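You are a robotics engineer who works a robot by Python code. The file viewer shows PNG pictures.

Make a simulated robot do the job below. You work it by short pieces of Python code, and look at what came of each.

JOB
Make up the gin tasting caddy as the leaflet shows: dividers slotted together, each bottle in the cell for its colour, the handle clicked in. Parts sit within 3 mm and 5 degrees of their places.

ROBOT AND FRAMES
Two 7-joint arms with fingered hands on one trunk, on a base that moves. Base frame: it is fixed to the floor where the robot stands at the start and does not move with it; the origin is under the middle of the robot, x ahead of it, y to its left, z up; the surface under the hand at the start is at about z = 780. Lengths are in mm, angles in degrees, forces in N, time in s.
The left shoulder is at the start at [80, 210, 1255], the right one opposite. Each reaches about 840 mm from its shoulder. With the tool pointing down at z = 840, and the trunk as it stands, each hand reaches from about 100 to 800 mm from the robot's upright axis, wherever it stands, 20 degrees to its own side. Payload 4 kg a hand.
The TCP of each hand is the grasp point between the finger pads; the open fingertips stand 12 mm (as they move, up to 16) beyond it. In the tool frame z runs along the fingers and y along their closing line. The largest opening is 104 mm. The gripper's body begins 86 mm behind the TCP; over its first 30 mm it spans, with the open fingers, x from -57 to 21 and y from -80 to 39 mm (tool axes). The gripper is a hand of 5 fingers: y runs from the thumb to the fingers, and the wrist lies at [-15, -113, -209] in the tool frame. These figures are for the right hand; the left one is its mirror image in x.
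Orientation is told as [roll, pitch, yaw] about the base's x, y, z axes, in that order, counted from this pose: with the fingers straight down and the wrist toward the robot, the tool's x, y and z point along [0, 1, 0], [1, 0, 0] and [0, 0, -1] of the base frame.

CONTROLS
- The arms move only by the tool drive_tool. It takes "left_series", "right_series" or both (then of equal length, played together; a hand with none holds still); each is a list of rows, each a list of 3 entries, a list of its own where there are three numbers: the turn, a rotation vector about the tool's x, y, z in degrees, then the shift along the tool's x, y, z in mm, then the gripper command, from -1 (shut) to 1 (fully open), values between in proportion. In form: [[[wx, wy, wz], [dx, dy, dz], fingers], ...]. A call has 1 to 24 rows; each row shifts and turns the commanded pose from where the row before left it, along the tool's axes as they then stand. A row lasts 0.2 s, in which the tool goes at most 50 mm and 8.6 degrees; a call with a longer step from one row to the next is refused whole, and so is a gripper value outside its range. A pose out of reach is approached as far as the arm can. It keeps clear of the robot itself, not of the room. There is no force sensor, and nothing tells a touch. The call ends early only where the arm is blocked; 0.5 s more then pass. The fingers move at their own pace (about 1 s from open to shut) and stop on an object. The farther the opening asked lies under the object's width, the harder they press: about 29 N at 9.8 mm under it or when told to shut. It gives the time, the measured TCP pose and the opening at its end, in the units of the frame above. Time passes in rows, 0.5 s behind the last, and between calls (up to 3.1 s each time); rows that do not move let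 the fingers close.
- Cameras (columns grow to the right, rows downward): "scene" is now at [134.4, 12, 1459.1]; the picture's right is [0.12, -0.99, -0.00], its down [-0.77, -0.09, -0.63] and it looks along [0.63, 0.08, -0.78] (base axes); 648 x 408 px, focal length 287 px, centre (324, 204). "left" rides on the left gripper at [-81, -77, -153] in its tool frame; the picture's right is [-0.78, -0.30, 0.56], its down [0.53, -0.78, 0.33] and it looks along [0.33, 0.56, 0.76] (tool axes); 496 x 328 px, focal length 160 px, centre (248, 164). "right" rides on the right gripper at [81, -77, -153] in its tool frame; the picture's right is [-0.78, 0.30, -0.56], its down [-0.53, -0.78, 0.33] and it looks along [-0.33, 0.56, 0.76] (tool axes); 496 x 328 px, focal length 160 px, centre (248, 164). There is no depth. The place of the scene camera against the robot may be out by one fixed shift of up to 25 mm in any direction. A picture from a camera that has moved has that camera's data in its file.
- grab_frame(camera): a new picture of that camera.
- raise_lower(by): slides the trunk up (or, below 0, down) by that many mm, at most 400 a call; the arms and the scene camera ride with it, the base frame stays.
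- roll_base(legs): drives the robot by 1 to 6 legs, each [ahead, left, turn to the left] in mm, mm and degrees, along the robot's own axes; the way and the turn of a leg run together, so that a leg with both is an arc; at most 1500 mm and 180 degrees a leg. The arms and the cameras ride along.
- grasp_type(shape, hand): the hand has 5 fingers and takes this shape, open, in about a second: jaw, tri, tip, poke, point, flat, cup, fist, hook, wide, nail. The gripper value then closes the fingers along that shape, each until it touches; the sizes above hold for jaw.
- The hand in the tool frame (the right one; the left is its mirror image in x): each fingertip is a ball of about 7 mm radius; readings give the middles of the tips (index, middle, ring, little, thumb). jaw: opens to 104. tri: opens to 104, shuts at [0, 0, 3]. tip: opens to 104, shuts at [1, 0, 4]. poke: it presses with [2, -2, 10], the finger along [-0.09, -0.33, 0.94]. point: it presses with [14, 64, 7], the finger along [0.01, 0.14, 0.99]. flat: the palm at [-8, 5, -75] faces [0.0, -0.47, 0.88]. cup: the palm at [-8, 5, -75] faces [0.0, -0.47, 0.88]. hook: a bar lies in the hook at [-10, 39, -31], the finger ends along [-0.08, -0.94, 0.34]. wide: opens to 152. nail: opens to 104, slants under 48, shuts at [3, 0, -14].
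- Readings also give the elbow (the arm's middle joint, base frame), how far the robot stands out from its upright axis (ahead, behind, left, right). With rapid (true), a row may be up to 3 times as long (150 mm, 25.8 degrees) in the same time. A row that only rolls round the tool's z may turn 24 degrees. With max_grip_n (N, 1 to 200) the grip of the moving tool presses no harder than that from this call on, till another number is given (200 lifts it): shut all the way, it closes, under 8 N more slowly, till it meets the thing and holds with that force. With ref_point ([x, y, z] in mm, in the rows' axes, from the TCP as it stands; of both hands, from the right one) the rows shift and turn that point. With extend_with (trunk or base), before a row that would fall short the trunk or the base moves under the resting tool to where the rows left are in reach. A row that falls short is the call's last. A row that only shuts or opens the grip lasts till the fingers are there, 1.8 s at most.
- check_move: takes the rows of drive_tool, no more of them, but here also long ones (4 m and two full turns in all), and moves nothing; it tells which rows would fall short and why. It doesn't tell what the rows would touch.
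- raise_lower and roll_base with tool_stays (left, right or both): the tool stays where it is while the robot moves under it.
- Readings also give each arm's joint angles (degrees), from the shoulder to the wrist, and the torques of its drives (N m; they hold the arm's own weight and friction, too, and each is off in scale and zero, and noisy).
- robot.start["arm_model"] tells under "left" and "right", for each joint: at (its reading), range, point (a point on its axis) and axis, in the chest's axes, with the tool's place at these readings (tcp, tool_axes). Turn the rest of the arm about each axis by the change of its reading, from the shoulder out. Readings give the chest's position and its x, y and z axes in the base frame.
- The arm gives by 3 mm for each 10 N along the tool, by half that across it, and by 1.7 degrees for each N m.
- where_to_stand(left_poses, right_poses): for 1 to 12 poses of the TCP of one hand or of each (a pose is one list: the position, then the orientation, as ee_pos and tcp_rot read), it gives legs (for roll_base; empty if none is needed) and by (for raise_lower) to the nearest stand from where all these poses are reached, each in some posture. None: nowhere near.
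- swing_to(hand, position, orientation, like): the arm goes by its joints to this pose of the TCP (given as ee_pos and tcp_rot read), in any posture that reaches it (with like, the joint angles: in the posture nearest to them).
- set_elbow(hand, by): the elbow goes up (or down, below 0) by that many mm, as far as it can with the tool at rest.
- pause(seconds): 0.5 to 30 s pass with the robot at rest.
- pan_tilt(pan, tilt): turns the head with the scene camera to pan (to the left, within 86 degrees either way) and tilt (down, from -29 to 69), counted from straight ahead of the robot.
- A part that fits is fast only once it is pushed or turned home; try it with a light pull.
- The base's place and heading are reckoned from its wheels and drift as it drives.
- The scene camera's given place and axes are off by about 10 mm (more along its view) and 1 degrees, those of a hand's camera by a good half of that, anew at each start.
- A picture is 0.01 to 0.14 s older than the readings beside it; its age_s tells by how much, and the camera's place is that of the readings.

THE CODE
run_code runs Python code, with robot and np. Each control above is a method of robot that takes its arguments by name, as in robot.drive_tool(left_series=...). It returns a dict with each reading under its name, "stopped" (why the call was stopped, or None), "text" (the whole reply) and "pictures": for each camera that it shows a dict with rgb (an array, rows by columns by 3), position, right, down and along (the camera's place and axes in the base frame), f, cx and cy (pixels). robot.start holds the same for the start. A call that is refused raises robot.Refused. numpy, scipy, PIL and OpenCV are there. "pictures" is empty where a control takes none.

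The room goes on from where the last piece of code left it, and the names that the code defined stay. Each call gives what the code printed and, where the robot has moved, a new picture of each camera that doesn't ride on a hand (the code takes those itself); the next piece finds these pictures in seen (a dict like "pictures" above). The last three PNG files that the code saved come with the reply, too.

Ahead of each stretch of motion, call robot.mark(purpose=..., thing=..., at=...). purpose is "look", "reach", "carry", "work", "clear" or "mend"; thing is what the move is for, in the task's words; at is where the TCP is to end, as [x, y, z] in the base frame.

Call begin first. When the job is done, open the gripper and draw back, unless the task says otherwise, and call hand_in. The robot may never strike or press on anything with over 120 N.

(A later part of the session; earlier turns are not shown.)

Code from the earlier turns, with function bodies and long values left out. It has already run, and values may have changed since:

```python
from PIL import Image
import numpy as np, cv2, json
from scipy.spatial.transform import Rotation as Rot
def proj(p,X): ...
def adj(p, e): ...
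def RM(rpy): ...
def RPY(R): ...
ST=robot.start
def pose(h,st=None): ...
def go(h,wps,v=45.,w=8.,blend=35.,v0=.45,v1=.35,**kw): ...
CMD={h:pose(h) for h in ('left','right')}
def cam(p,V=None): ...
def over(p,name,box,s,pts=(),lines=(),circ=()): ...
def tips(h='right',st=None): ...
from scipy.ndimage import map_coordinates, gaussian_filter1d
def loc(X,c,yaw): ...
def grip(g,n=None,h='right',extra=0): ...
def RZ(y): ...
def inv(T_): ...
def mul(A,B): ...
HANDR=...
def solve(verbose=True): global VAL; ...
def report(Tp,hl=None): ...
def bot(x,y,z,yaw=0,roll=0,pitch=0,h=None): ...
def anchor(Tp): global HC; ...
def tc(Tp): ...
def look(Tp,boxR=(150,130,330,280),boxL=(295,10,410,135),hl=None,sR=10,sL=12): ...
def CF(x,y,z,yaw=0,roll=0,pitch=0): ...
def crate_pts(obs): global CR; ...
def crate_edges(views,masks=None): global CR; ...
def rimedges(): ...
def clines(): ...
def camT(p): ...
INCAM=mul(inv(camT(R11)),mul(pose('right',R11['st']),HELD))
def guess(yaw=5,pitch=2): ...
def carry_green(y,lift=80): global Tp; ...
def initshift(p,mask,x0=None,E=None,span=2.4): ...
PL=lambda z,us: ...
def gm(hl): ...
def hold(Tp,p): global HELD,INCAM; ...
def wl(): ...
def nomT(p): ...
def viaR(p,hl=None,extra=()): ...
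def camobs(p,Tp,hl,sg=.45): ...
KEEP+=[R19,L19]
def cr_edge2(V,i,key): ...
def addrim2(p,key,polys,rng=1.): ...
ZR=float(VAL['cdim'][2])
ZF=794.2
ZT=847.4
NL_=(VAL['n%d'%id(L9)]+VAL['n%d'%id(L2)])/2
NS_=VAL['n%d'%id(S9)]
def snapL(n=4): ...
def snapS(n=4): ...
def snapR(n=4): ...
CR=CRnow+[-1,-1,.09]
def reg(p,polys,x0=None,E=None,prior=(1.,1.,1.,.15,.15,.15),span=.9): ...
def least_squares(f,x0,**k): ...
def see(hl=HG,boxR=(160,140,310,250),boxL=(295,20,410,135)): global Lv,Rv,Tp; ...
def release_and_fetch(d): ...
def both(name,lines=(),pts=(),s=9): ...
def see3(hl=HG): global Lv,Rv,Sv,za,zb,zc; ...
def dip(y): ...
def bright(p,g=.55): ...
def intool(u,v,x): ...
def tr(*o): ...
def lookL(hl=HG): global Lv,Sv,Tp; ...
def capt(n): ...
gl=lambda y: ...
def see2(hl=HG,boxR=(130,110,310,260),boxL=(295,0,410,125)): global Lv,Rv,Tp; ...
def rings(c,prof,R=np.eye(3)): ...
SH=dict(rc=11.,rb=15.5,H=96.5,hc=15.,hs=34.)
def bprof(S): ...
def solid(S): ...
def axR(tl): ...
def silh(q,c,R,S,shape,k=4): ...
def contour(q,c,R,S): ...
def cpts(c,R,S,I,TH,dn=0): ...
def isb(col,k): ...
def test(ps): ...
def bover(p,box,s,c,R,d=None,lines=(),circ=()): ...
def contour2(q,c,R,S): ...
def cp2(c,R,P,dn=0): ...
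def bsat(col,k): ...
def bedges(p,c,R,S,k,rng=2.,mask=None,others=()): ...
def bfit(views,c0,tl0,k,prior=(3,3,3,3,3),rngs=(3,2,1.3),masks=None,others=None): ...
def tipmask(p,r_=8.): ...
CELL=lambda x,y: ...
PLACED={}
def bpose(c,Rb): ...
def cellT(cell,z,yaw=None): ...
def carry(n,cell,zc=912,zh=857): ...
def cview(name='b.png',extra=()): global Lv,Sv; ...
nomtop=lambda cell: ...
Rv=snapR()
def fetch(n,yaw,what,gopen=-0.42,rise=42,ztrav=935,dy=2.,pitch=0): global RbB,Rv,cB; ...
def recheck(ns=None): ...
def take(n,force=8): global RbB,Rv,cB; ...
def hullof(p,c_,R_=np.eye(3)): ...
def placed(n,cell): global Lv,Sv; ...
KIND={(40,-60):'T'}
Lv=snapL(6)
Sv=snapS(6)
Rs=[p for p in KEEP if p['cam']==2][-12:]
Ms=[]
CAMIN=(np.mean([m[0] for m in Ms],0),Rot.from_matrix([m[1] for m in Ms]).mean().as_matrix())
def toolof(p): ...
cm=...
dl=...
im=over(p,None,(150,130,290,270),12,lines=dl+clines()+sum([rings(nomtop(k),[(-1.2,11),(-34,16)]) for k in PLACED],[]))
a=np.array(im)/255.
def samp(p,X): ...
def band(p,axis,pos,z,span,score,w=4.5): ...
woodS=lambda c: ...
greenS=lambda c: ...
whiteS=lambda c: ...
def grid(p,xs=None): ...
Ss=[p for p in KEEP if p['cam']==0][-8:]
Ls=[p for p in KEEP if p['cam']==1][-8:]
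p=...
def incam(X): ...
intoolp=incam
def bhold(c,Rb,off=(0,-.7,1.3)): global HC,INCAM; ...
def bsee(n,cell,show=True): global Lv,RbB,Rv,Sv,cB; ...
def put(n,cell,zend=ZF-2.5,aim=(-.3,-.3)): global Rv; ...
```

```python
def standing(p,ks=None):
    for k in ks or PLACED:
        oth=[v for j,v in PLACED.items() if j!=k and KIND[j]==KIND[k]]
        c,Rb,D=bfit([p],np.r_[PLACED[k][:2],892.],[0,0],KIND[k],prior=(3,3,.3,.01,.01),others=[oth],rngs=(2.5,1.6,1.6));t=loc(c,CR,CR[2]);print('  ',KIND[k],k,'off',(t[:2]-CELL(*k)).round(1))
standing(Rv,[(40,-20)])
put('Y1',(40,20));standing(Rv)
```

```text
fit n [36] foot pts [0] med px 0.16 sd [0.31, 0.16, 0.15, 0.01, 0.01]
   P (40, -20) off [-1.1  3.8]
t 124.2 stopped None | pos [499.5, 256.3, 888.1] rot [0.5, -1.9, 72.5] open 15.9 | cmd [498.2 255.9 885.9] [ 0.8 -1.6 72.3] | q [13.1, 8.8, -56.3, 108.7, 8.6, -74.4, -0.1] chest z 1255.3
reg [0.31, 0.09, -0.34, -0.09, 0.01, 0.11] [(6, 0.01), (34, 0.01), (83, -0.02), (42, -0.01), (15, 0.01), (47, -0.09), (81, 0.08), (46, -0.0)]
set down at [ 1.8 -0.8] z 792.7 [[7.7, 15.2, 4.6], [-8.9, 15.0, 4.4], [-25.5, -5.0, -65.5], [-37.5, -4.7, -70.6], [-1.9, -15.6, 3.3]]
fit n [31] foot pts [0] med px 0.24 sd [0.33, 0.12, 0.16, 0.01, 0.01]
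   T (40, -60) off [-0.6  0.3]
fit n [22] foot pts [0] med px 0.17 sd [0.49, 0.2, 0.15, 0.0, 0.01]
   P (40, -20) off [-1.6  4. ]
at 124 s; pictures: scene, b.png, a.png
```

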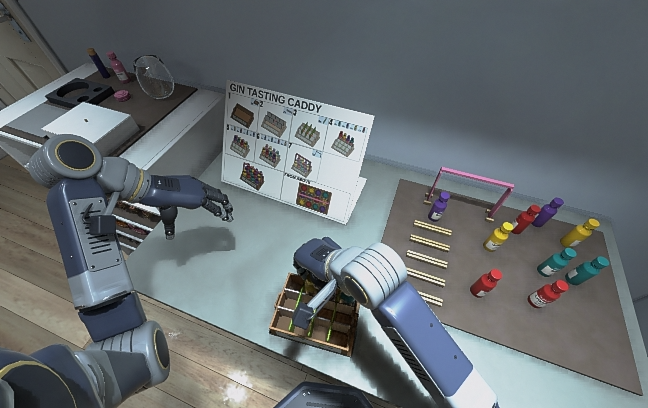

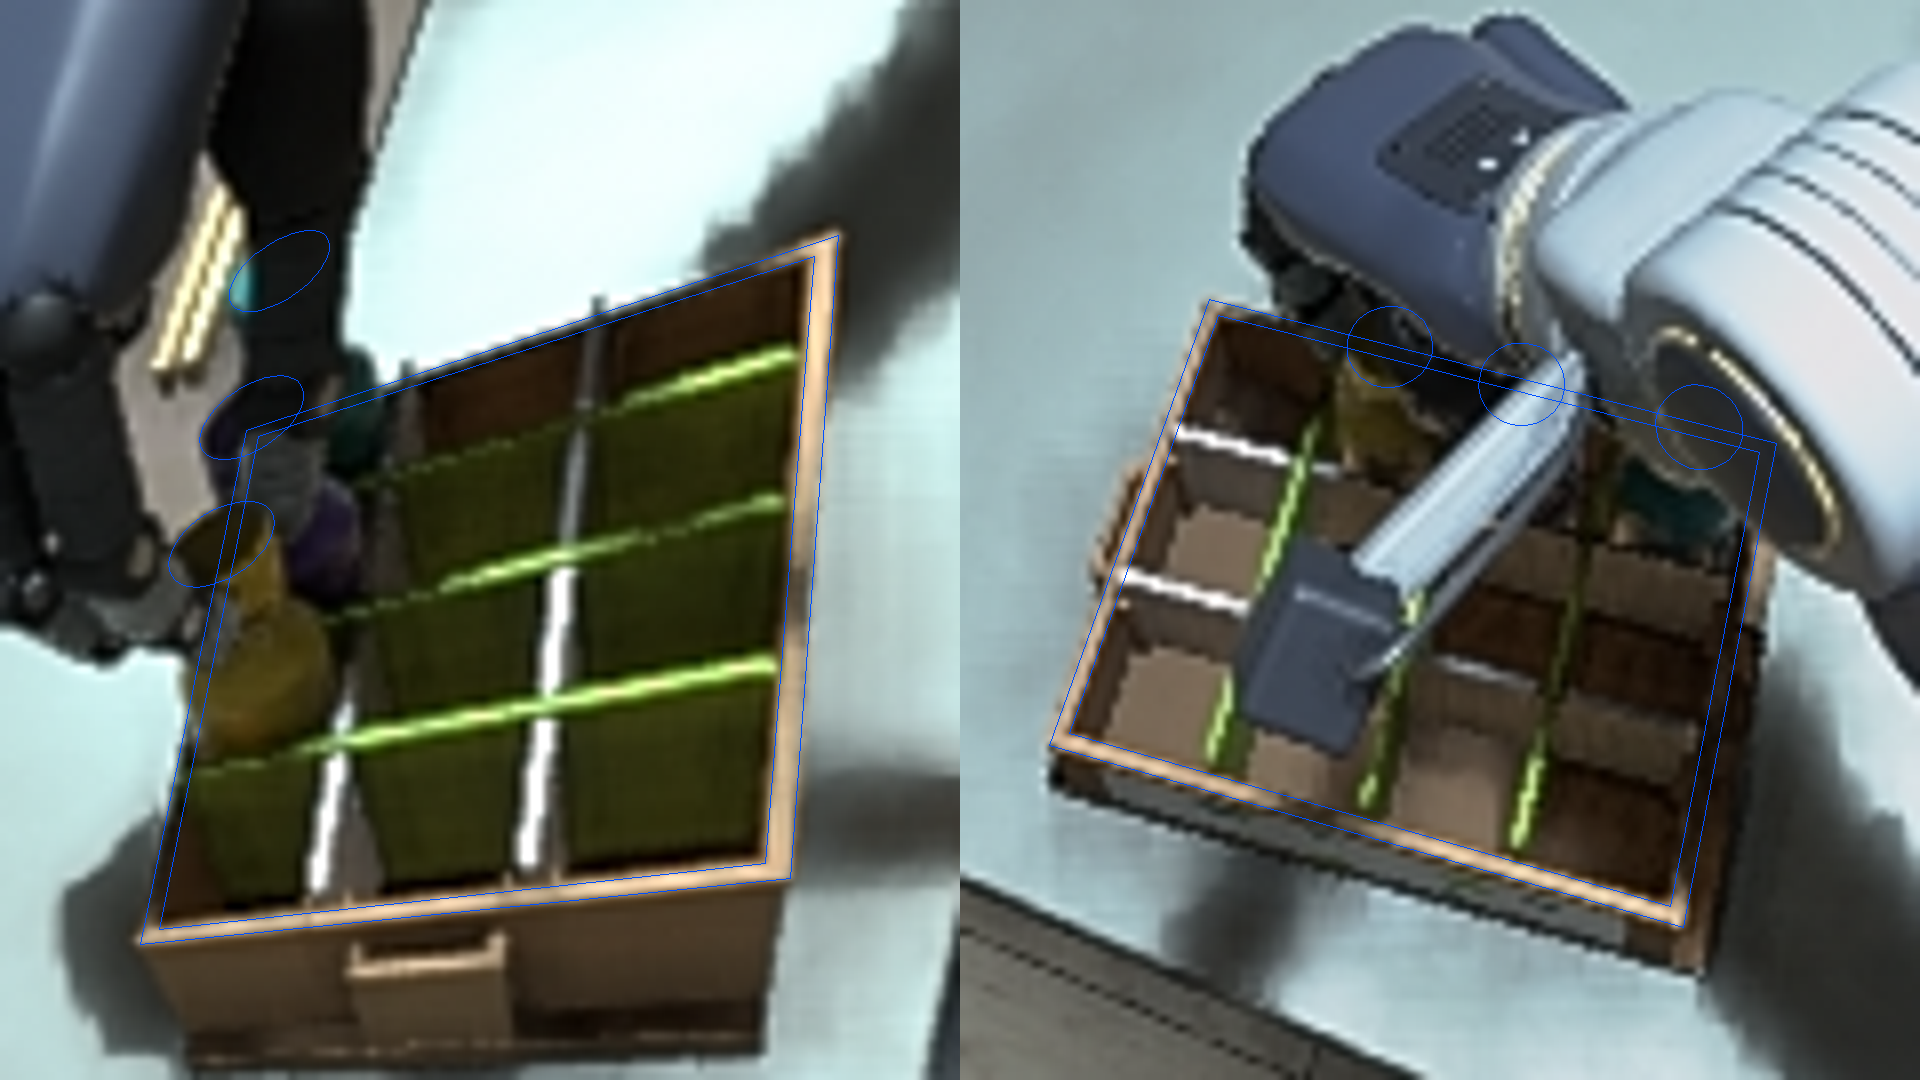

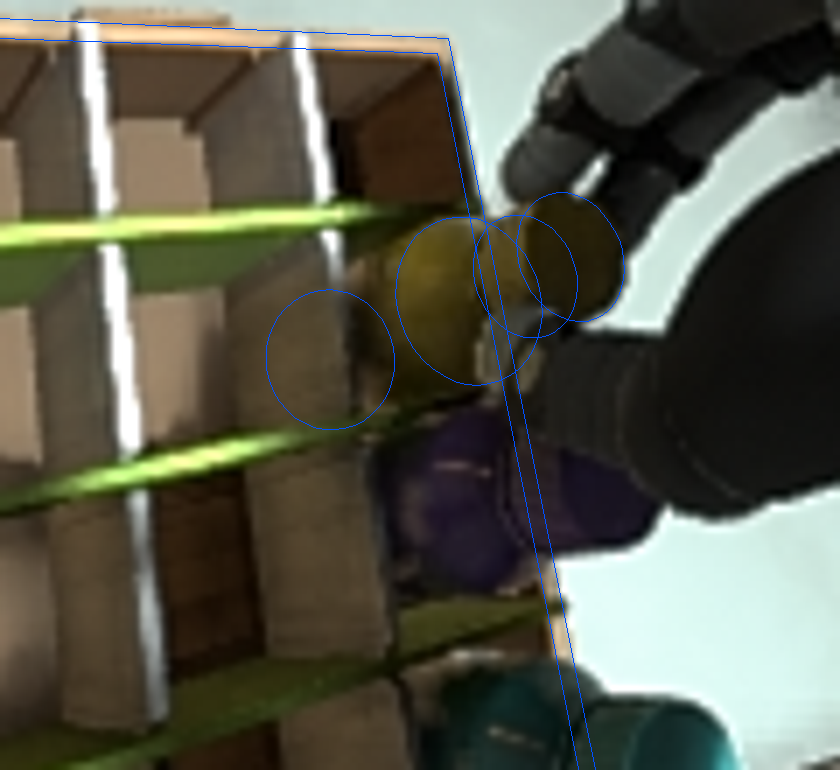

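```python
robot.mark(purpose='clear',thing='yellow bottle',at=list(map(float,CMD['right'][0]+[0,0,28])))
grip(-0.42)
R=RM([0,0,CR[2]+15]);pp=CF(40.2-1.2,-20.06+3.9,887.5)[0]+R@[0,.5,0]
robot.mark(purpose='mend',thing='purple bottle',at=list(map(float,pp)))
go('right',[(CMD['right'][0]+[0,0,30],None,None,18),(pp+[0,0,30],R,-.36,20),(pp,R,None,14)],blend=8,w=8.3)
PLACED[(40,20)]=nomtop((40,20));KIND[(40,20)]='Y'
Rv=snapR();reg(Rv,[HANDR]+[hullof(Rv,o) for o in PLACED.values()],span=1.8);standing(Rv)
T=toolof(Rv);print('true-cmd',(RZ(-CR[2])@(T[0]-CMD['right'][0])).round(1),'cap in tool',intoolp(CF(39,-16.2,892)[0]))
over(Rv,'a.png',(170,120,310,260),9,lines=clines()+sum([rings(nomtop(k)-[0,0,1.2],[(-1.2,11)]) for k in PLACED],[]),circ=[(t,7) for t in tips()]);cview()
```

```text
t 125.7 stopped None | pos [499.0, 256.1, 886.4] rot [0.5, -1.9, 72.5] open 29.6 | cmd [498.2 255.9 885.9] [ 0.8 -1.6 72.3] | q [13.0, 8.7, -56.3, 108.5, 8.4, -74.1, -0.1] chest z 1255.2
[[9.6, 21.9, 3.7], [-8.9, 22.1, 3.3], [-25.0, -7.1, -58.1], [-36.5, -8.2, -62.0], [0.5, -22.9, 2.9]]
t 128.2 stopped None | pos [508.8, 221.8, 888.3] rot [0.2, 0.0, 32.4] open 32.0 | cmd [508.6 223.2 887.5] [ 0.   0.  32.4] | q [3.1, 7.9, -58.5, 110.5, -20.8, -89.4, 45.8] chest z 1255.0
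reg [-0.52, 0.25, 0.32, -0.38, -0.01, 0.04] [(15, 0.19), (36, 0.09), (68, 0.19), (53, 0.1), (17, -0.21), (32, -0.11), (79, -0.2), (56, -0.1)]
fit n [9] foot pts [0] med px 0.38 sd [1.26, 0.86, 0.15, 0.0, 0.0]
   T (40, -60) off [ 0.2 -1.3]
fit n [23] foot pts [0] med px 0.18 sd [0.32, 0.18, 0.15, 0.0, 0.0]
   P (40, -20) off [-1.6  4.6]
fit n [43] foot pts [0] med px 0.29 sd [0.32, 0.14, 0.17, 0.01, 0.01]
   Y (40, 20) off [ 1.2 -0.2]
true-cmd [-0.8 -0.5  1. ] cap in tool [ 0.3  0.3 -3.5]
at 128 s; pictures: scene, a.png, b.png
```

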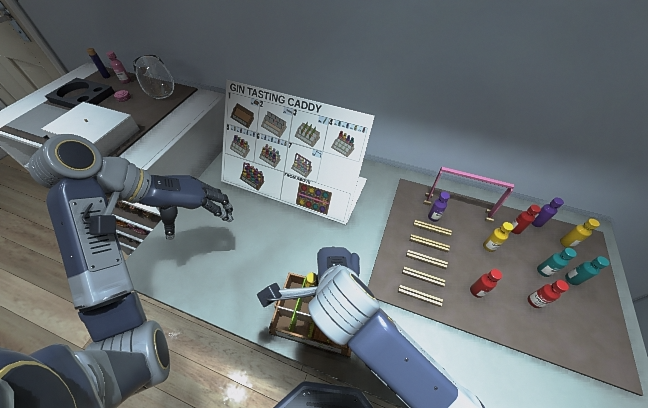

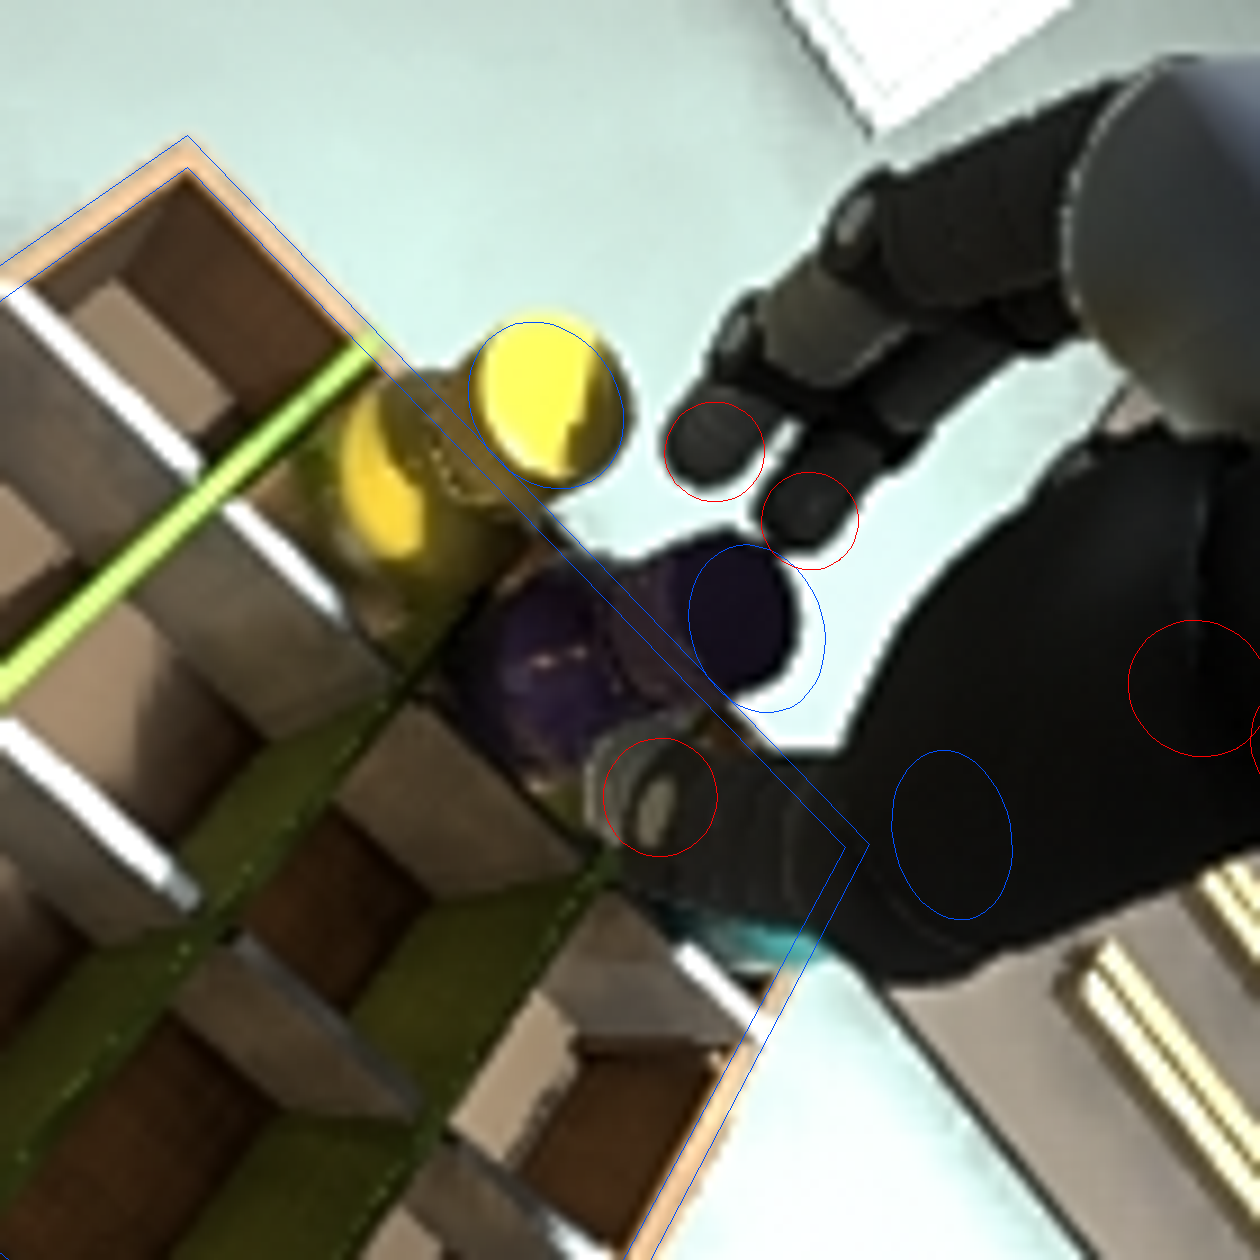

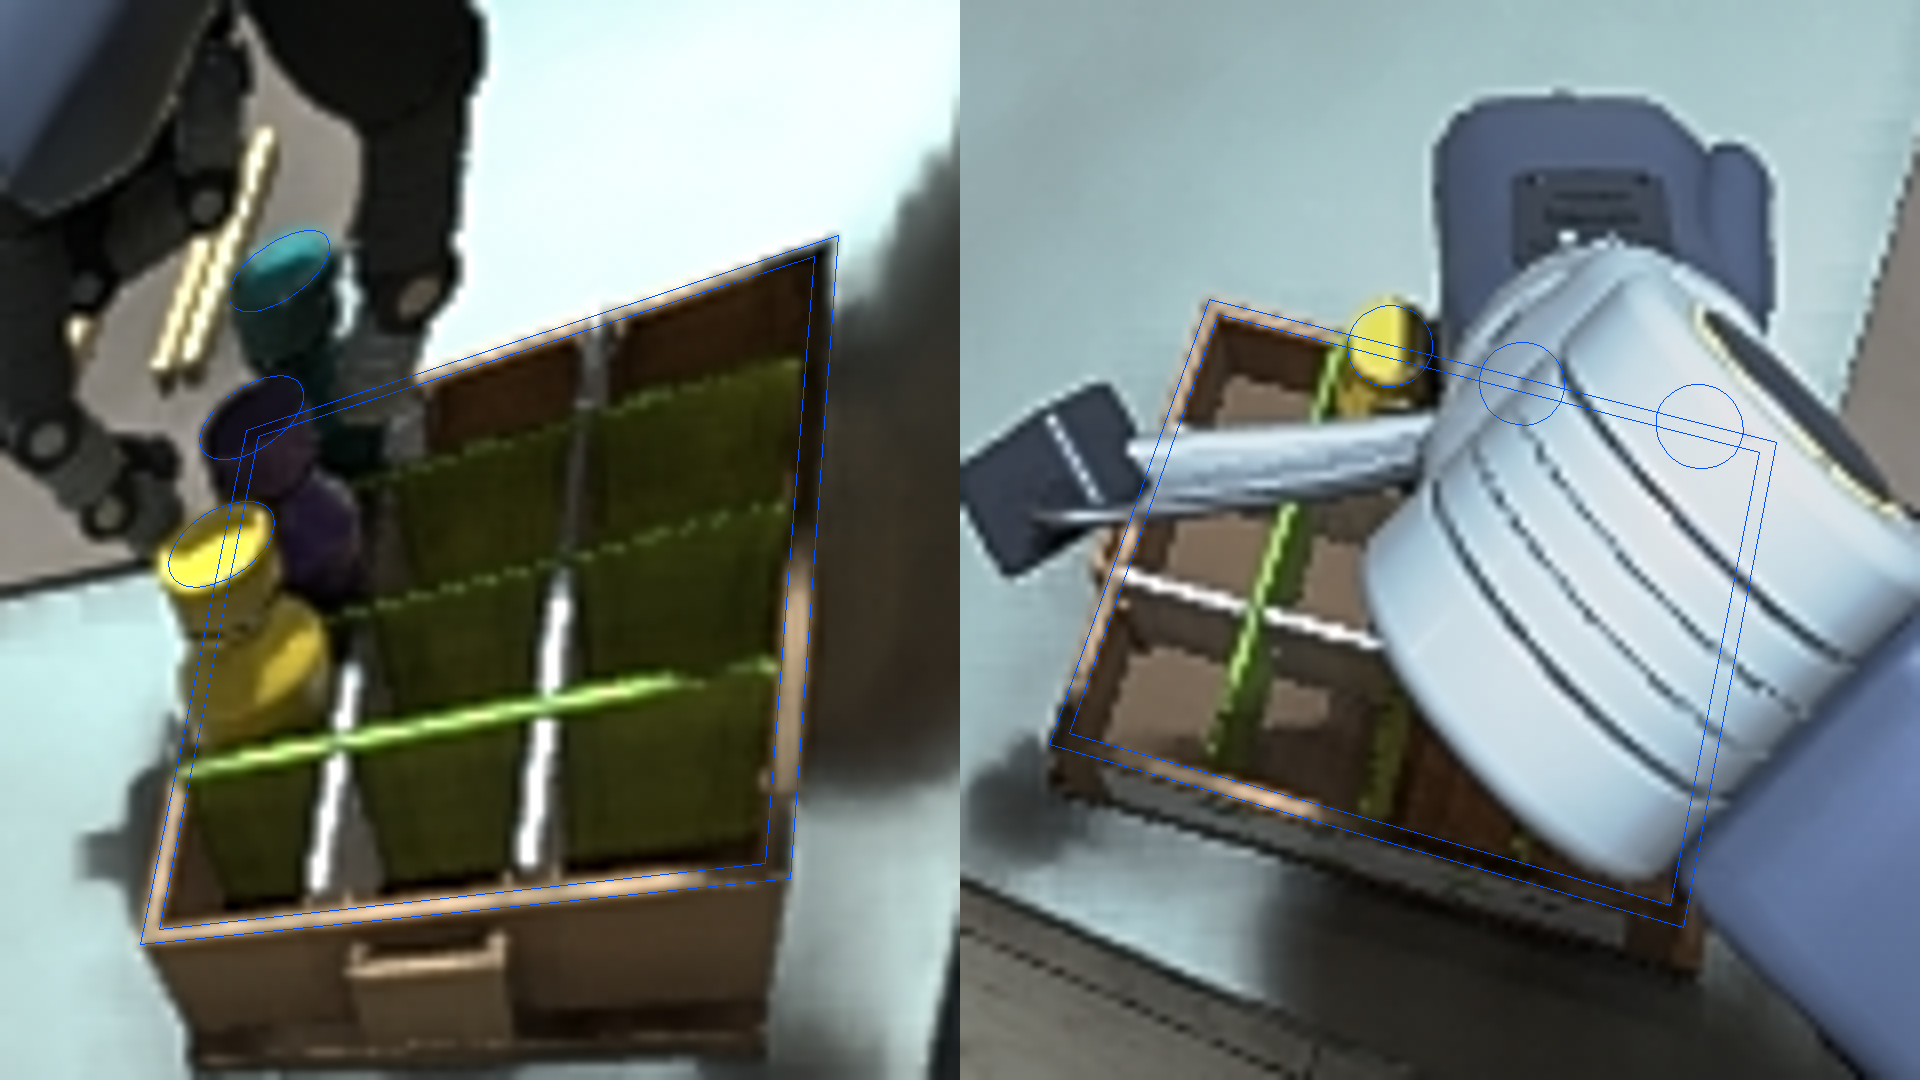

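```python
T0=toolof(Rv);foot0=CF(40.2-1.3,-20.06+3.7,ZF-1.2)[0];fin=T0[1].T@(foot0-T0[0])
grip(-1,6)
p_=CMD['right'][0].copy();d=RZ(CR[2])@[1.0,-4.3,0]
go('right',[(p_+[0,0,5],None,None,5),(p_+d+[0,0,5],None,None,5),(p_+d+[0,0,-.8],None,None,4)],blend=1.5)
Rv=snapR();reg(Rv,[HANDR]+[hullof(Rv,o) for o in PLACED.values()],span=1.8);PLACED[(40,-20)]=nomtop((40,-20));standing(Rv,[(40,-20),(40,20)])
T=toolof(Rv);print('true-cmd',(RZ(-CR[2])@(T[0]-CMD['right'][0])).round(1),'foot',loc(T[0]+T[1]@fin,CR,CR[2]),ST['right_fingertips'])
over(Rv,'a.png',(170,120,310,260),7,lines=clines()+sum([rings(nomtop(k)-[0,0,1.2],[(-1.2,11),(-34,16)]) for k in PLACED],[]))
```

```text
t 129.7 stopped None | pos [508.9, 221.8, 888.6] rot [0.1, 0.0, 32.4] open 15.6 | cmd [508.6 223.2 887.5] [ 0.   0.  32.4] | q [3.1, 7.9, -58.5, 110.6, -20.8, -89.4, 45.8] chest z 1255.0
[[9.4, 15.4, 3.9], [-8.7, 13.9, 3.3], [-24.6, -7.2, -61.3], [-35.7, -8.3, -65.4], [0.2, -15.8, 3.0]]
t 131.2 stopped None | pos [509.7, 218.7, 889.6] rot [0.1, 0.0, 32.4] open 15.4 | cmd [510.9 219.4 886.7] [ 0.   0.  32.4] | q [4.1, 6.7, -58.1, 111.2, -21.2, -88.8, 44.3] chest z 1255.1
reg [-0.08, -1.11, -0.07, -0.31, 0.01, 0.06] [(15, 0.2), (34, 0.11), (64, 0.01), (53, 0.1), (17, -0.2), (31, -0.09), (81, 0.0), (60, -0.1)]
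fit n [22] foot pts [0] med px 0.48 sd [0.4, 0.25, 0.15, 0.01, 0.01]
   P (40, -20) off [ 0.1 -0.4]
fit n [35] foot pts [0] med px 0.19 sd [0.3, 0.15, 0.15, 0.0, 0.0]
   Y (40, 20) off [ 1.5 -0.6]
true-cmd [-0.7 -1.2  2.2] foot [ 40.  -21.2 793.4] [[8.9, 13.7, 4.7], [-8.4, 14.5, 4.1], [-24.7, -3.8, -64.9], [-37.2, -5.5, -70.0], [0.2, -15.8, 3.0]]
at 131 s; pictures: scene, a.png
```

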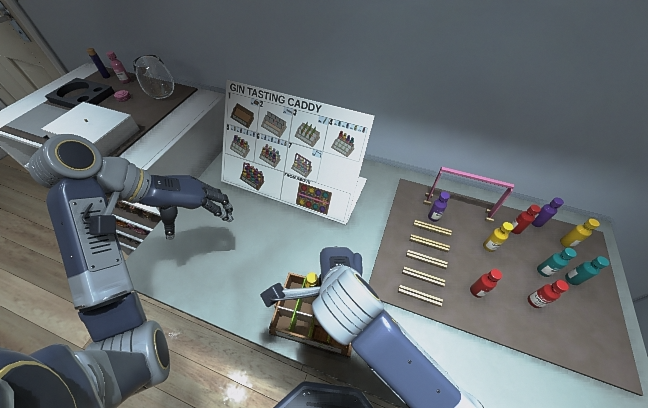

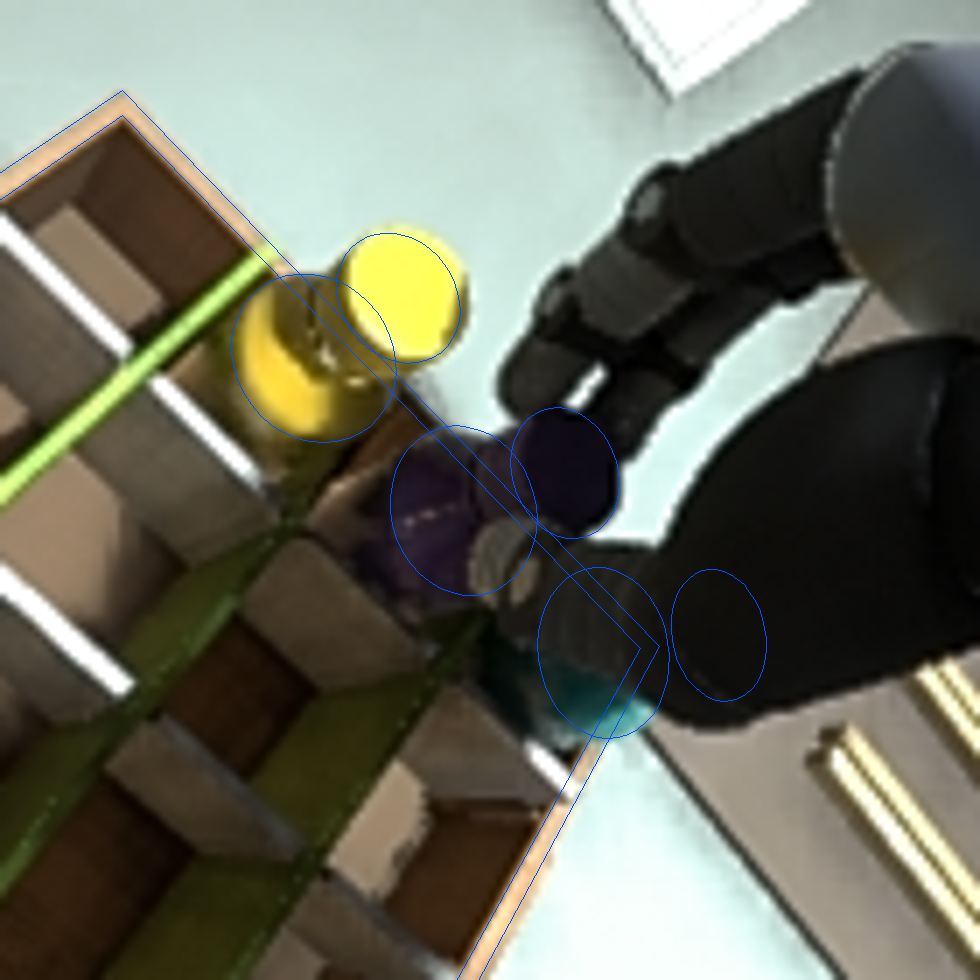

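```python
def placed(n,cell):
    global Lv,Sv
    Lv=snapL();Sv=snapS();PLACED[cell]=nomtop(cell);KIND[cell]=n[0]
    reg(Sv,[hullof(Sv,o) for o in PLACED.values()],x0=NS_,span=.9);reg(Lv,[hullof(Lv,o) for o in PLACED.values()],x0=NL_,span=.9)
    for k in PLACED:
        if k!=cell and abs(k[0]-cell[0])+abs(k[1]-cell[1])>40: continue
        oth=[v for j,v in PLACED.items() if j!=k]
        c,Rb,D=bfit([Lv,Sv],np.r_[PLACED[k][:2],892],[0,0],KIND[k],prior=(3,3,1.,.01,.01),others=[[o for o in oth if loc(o,CR,CR[2])[1]>k[1]+5],[o for o in oth if loc(o,CR,CR[2])[0]<k[0]-5]],rngs=(2.5,1.6,1.6));PLACED[k]=c
        t=loc(c,CR,CR[2]);print('  ',KIND[k],k,'stands off',(t[:2]-CELL(*k)).round(1),'top z %.1f'%t[2])
    cview()
recheck();fetch('R1',40,'purple bottle',dy=0.);placed('P1',(40,-20))
```

```text
R1:83/0.1 R2:70/0.2 Y2:69/0.2 T2:78/0.1 T3:84/0.2 R3:61/0.1 P2:71/0.1 Y3:73/0.2 P3:81/0.1
t 132.7 stopped None | pos [509.8, 218.4, 889.1] rot [0.1, 0.0, 32.4] open 29.1 | cmd [510.9 219.4 886.7] [ 0.   0.  32.4] | q [4.2, 6.6, -58.1, 111.2, -21.3, -88.7, 44.2] chest z 1255.0
[[9.7, 21.9, 4.0], [-8.1, 22.6, 3.5], [-25.6, -6.8, -56.9], [-37.5, -6.5, -63.9], [-0.5, -23.3, 3.1]]
t 135.9 stopped None | pos [714.7, -66.4, 886.1] rot [0.4, 0.0, 39.9] open 36.1 | cmd [715.3 -64.7 884.5] [ 0.  0. 40.] | q [46.7, 6.5, -13.2, 107.9, 27.9, -87.3, -41.4] chest z 1254.1
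fit n [85] foot pts [21] med px 0.19 sd [0.33, 0.12, 0.46, 0.0, 0.01]
moved [ 0.7 -0.9  0.3] cap in tool [ 0.7  1.5 -1.6]
reg [0.09, 0.26, 0.15, -0.06, 0.05, 0.02] [(8, 0.06), (16, -0.09), (39, -0.11), (26, -0.0), (2, -0.34), (20, 0.02), (41, 0.1), (18, 0.05)]
reg [0.14, -0.09, 0.23, 0.02, 0.02, -0.02] [(9, -0.15), (25, 0.0), (38, 0.11), (38, 0.19), (5, -0.16), (4, 0.46), (37, -0.19), (40, -0.2)]
fit n [35, 50] foot pts [0, 0] med px 0.56 sd [0.26, 0.25, 0.34, 0.0, 0.01]
   T (40, -60) stands off [ 0.1 -1.1] top z 891.7
fit n [28, 62] foot pts [0, 0] med px 0.23 sd [0.21, 0.19, 0.29, 0.0, 0.01]
   P (40, -20) stands off [-0.9 -1.9] top z 892.1
fit n [45, 62] foot pts [0, 0] med px 0.35 sd [0.19, 0.19, 0.34, 0.01, 0.0]
   Y (40, 20) stands off [ 2.1 -0.6] top z 892.4
at 136 s; pictures: scene, a.png, b.png
```

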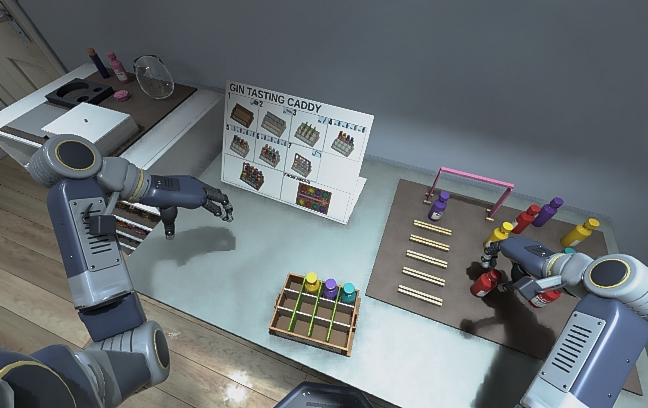

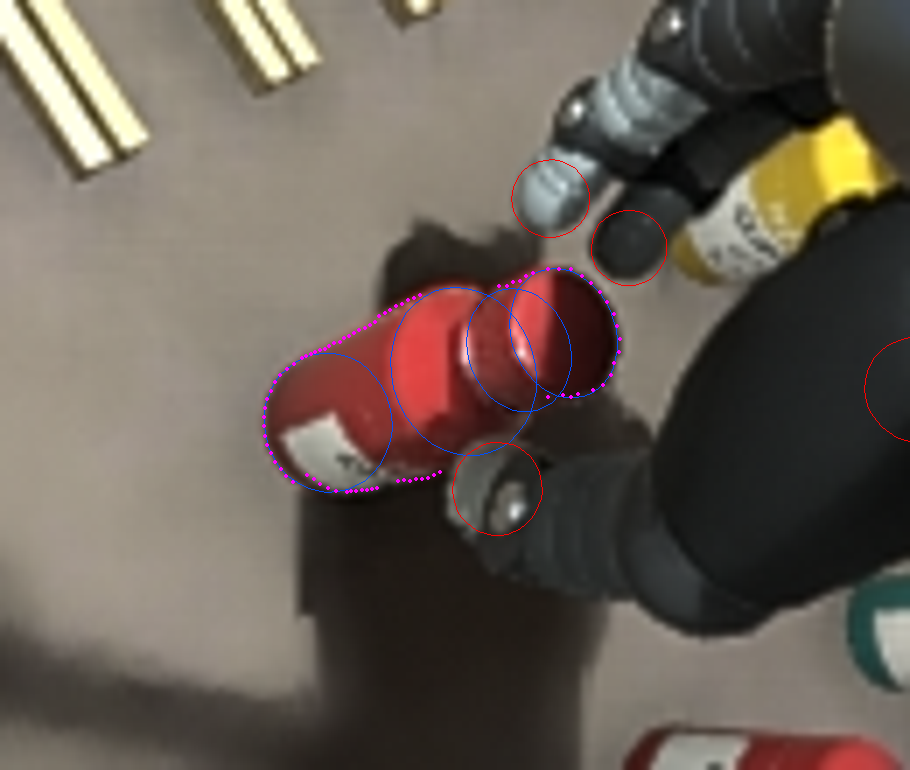

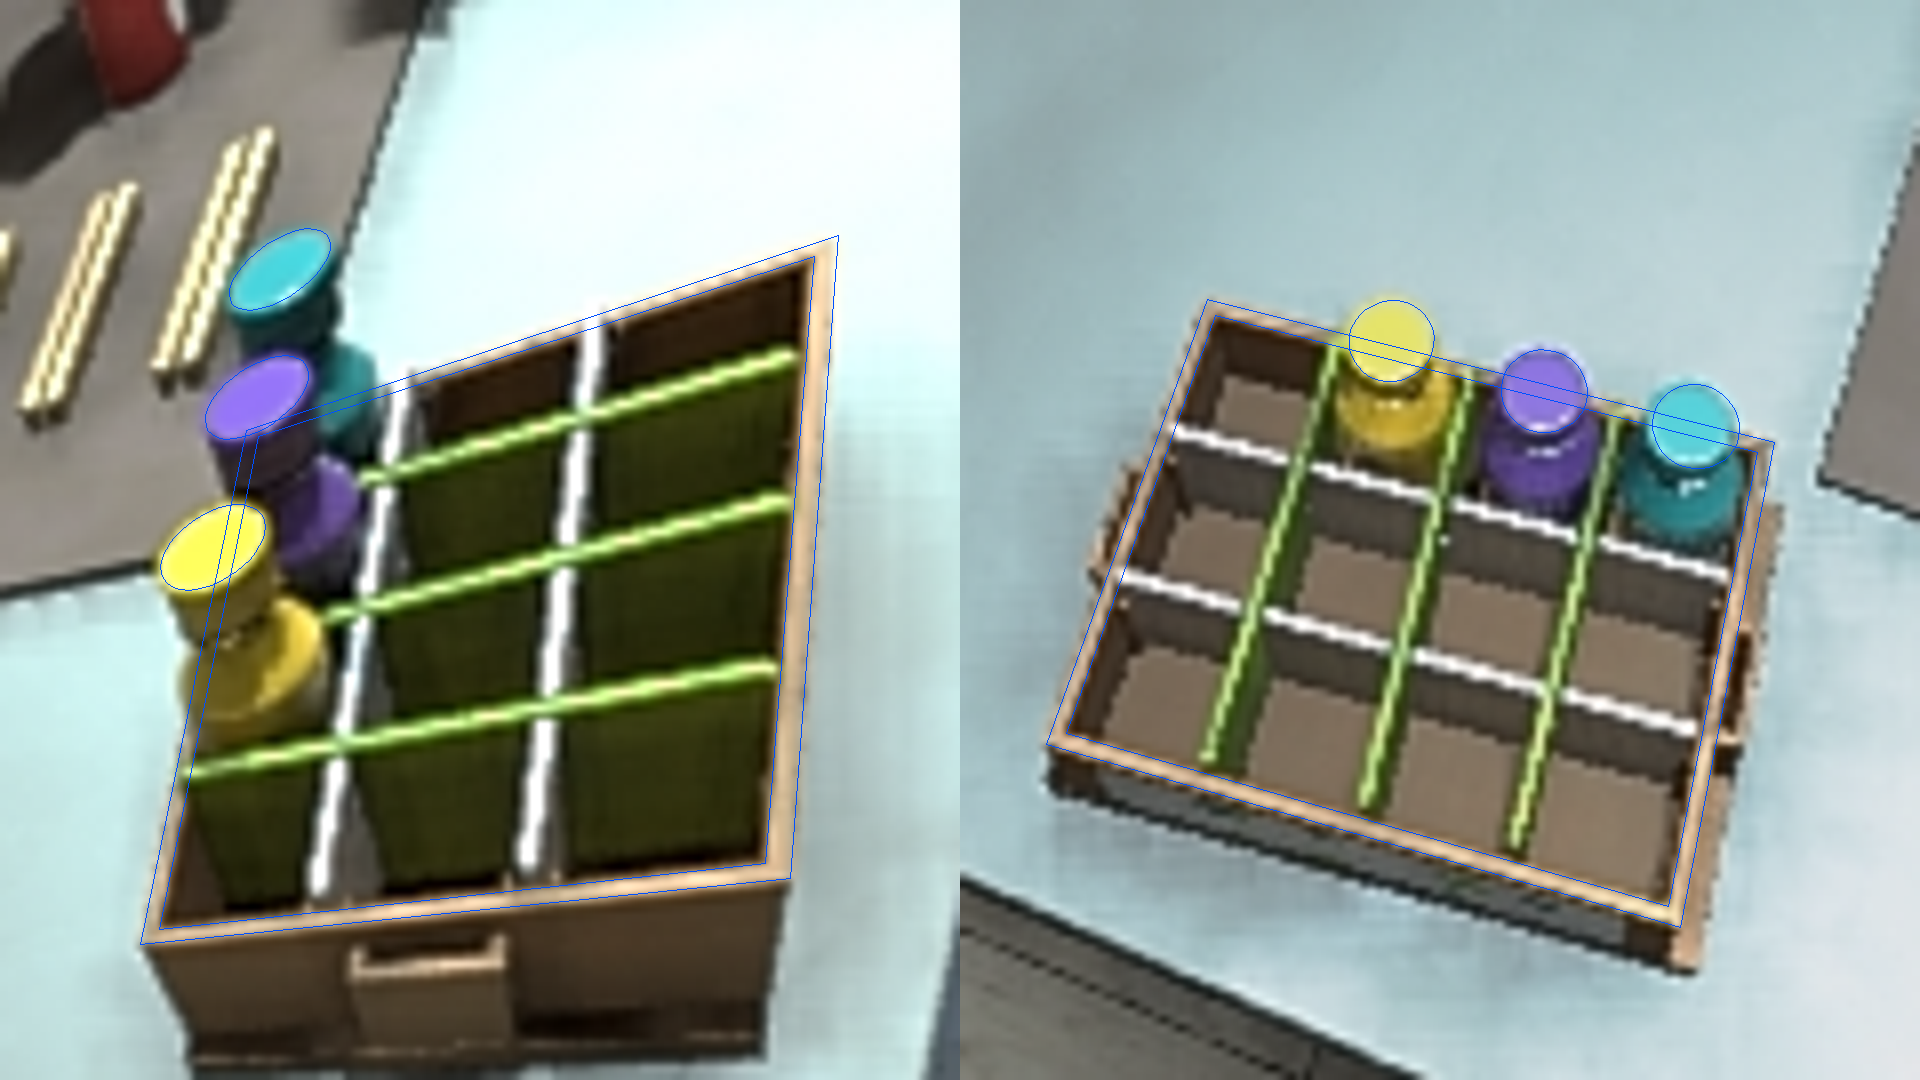

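```python
ZP=883.5
take('R1',7);carry('R1',(40,60));bsee('R1',(40,60))
```

```text
t 137.2 stopped None | pos [714.8, -66.1, 886.5] rot [0.4, 0.0, 39.9] open 13.8 | cmd [715.3 -64.7 884.5] [ 0.  0. 40.] | q [46.7, 6.5, -13.2, 107.9, 27.9, -87.3, -41.3] chest z 1254.1
[[8.9, 14.3, 4.9], [-9.0, 15.7, 4.3], [-24.8, -6.4, -55.7], [-36.0, -8.5, -62.8], [0.2, -17.3, 3.2]]
fit n [83] foot pts [21] med px 0.24 sd [0.52, 0.22, 0.46, 0.3, 0.19]
cap in tool [ 0.8  0.9 -1.5] lean [-0.1  0.1] foot moved [-0.2 -0.2  0.3]
t 141.2 stopped None | pos [485.6, 296.1, 956.3] rot [0.6, -0.3, 72.4] open 13.8 | cmd [486.4 295.5 953.2] [ 0.5 -0.  72.3] | q [-6.1, 27.1, -47.4, 107.3, 13.4, -88.0, 15.1] chest z 1254.0
reg [-0.1, 0.79, 0.68, -0.06, 0.04, 0.07] [(20, -0.02), (63, -0.09), (32, 0.1), (3, -0.11), (14, -0.02), (63, 0.1), (34, -0.1)]
reg [-0.19, 0.46, -0.01, 0.06, 0.01, 0.11] [(8, -0.09), (38, 0.1), (33, 0.21), (4, 0.03), (27, 0.0), (38, -0.09), (35, -0.17)]
true-cmd [-0.3 -0.7  1.8] foot as gripped [-0.4  0.3] z 857.5
fit n [88, 67] foot pts [21, 17] med px 0.28 sd [0.27, 0.19, 0.2, 0.23, 0.18]
foot off [0.4 0.9] z 857.3 top off [ 0.3 -0.6] | cap in tool [-0.2  1.1 -1.3] [[9.6, 13.2, 3.8], [-9.0, 15.7, 4.3], [-26.3, -4.7, -65.9], [-37.1, -5.1, -71.4], [-0.2, -15.7, 2.9]]
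at 141 s; pictures: scene, a.png
```

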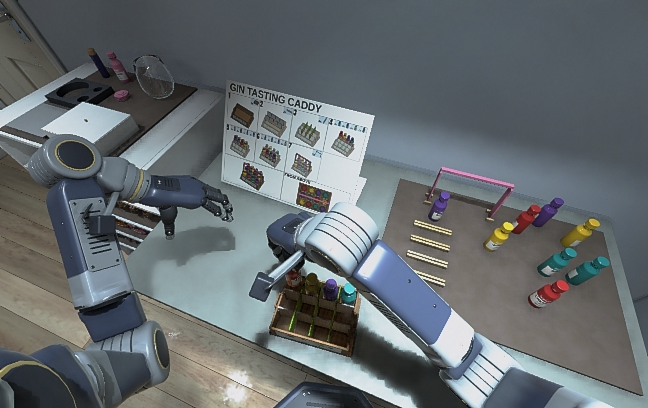

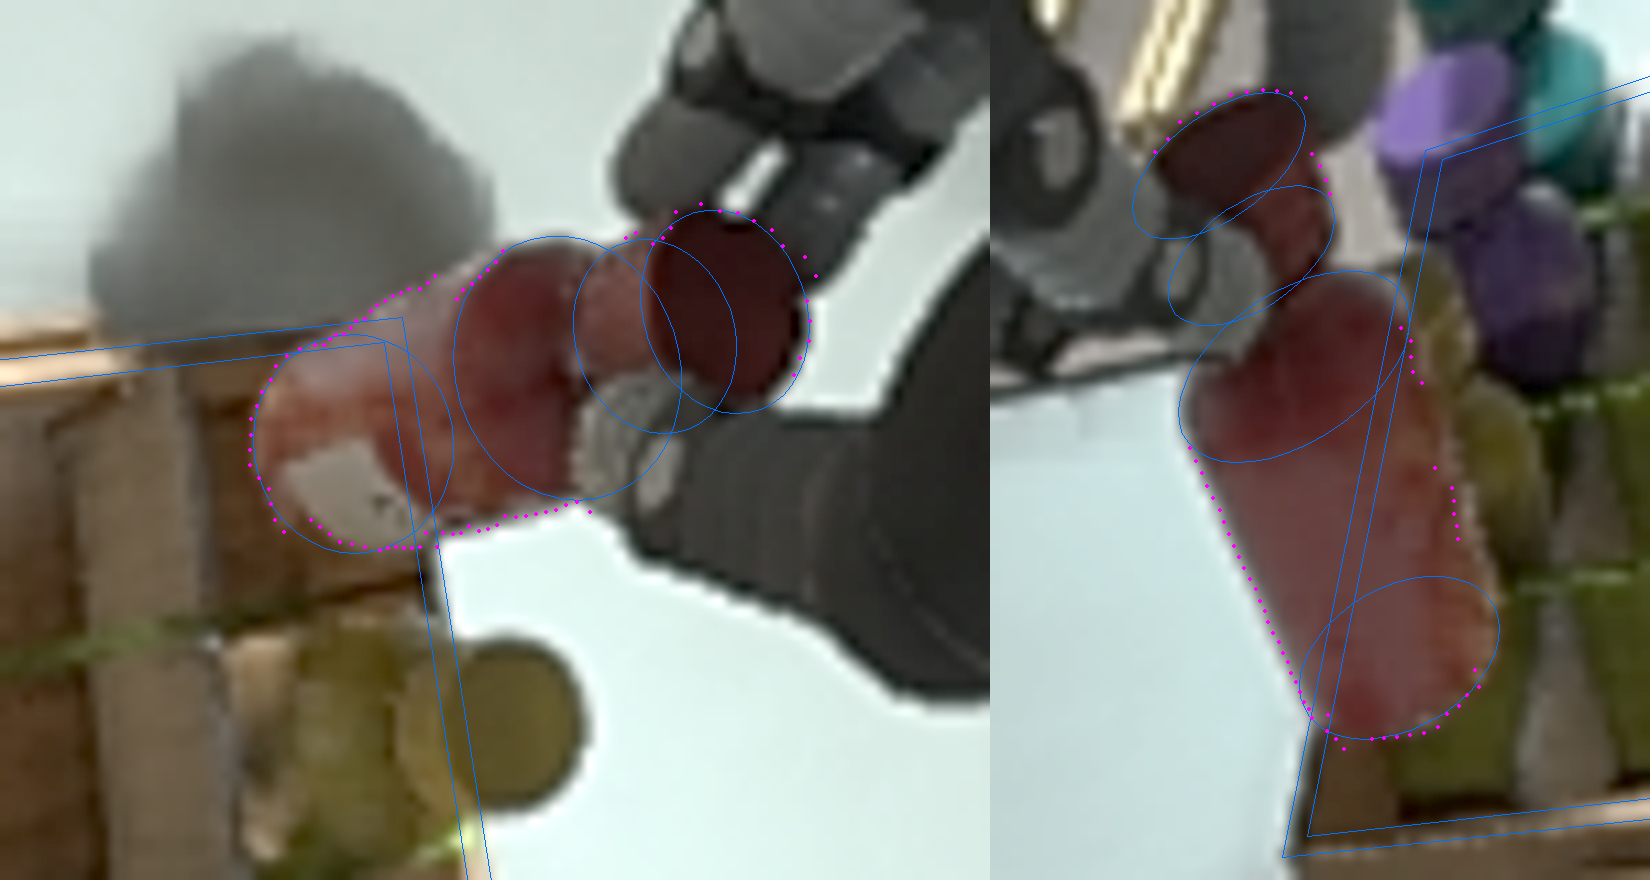

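```python
put('R1',(40,60));recheck()
```

```text
t 143.3 stopped None | pos [484.8, 295.1, 890.5] rot [0.1, 0.1, 72.3] open 13.8 | cmd [485.6 295.5 888.1] [ 0.1  0.4 72.4] | q [-3.2, 18.0, -49.8, 101.8, 7.9, -76.6, 10.7] chest z 1254.0
reg [0.76, 0.96, 0.33, -0.19, 0.1, 0.07] [(1, 0.32), (7, 0.13), (68, -0.0), (35, 0.0), (2, -0.18), (5, -0.16), (69, 0.01), (44, 0.0)]
set down at [-0.1 -0.5] z 792.2 [[9.6, 13.2, 3.8], [-9.0, 15.7, 4.3], [-26.3, -4.7, -65.9], [-37.1, -5.1, -71.4], [-0.2, -15.7, 2.9]]
R2:74/0.2 Y2:69/0.2 T2:76/0.1 T3:82/0.1 R3:60/0.1 P2:71/0.1 Y3:72/0.2 P3:83/0.1
at 143 s; pictures: scene, b.png, a.png
```

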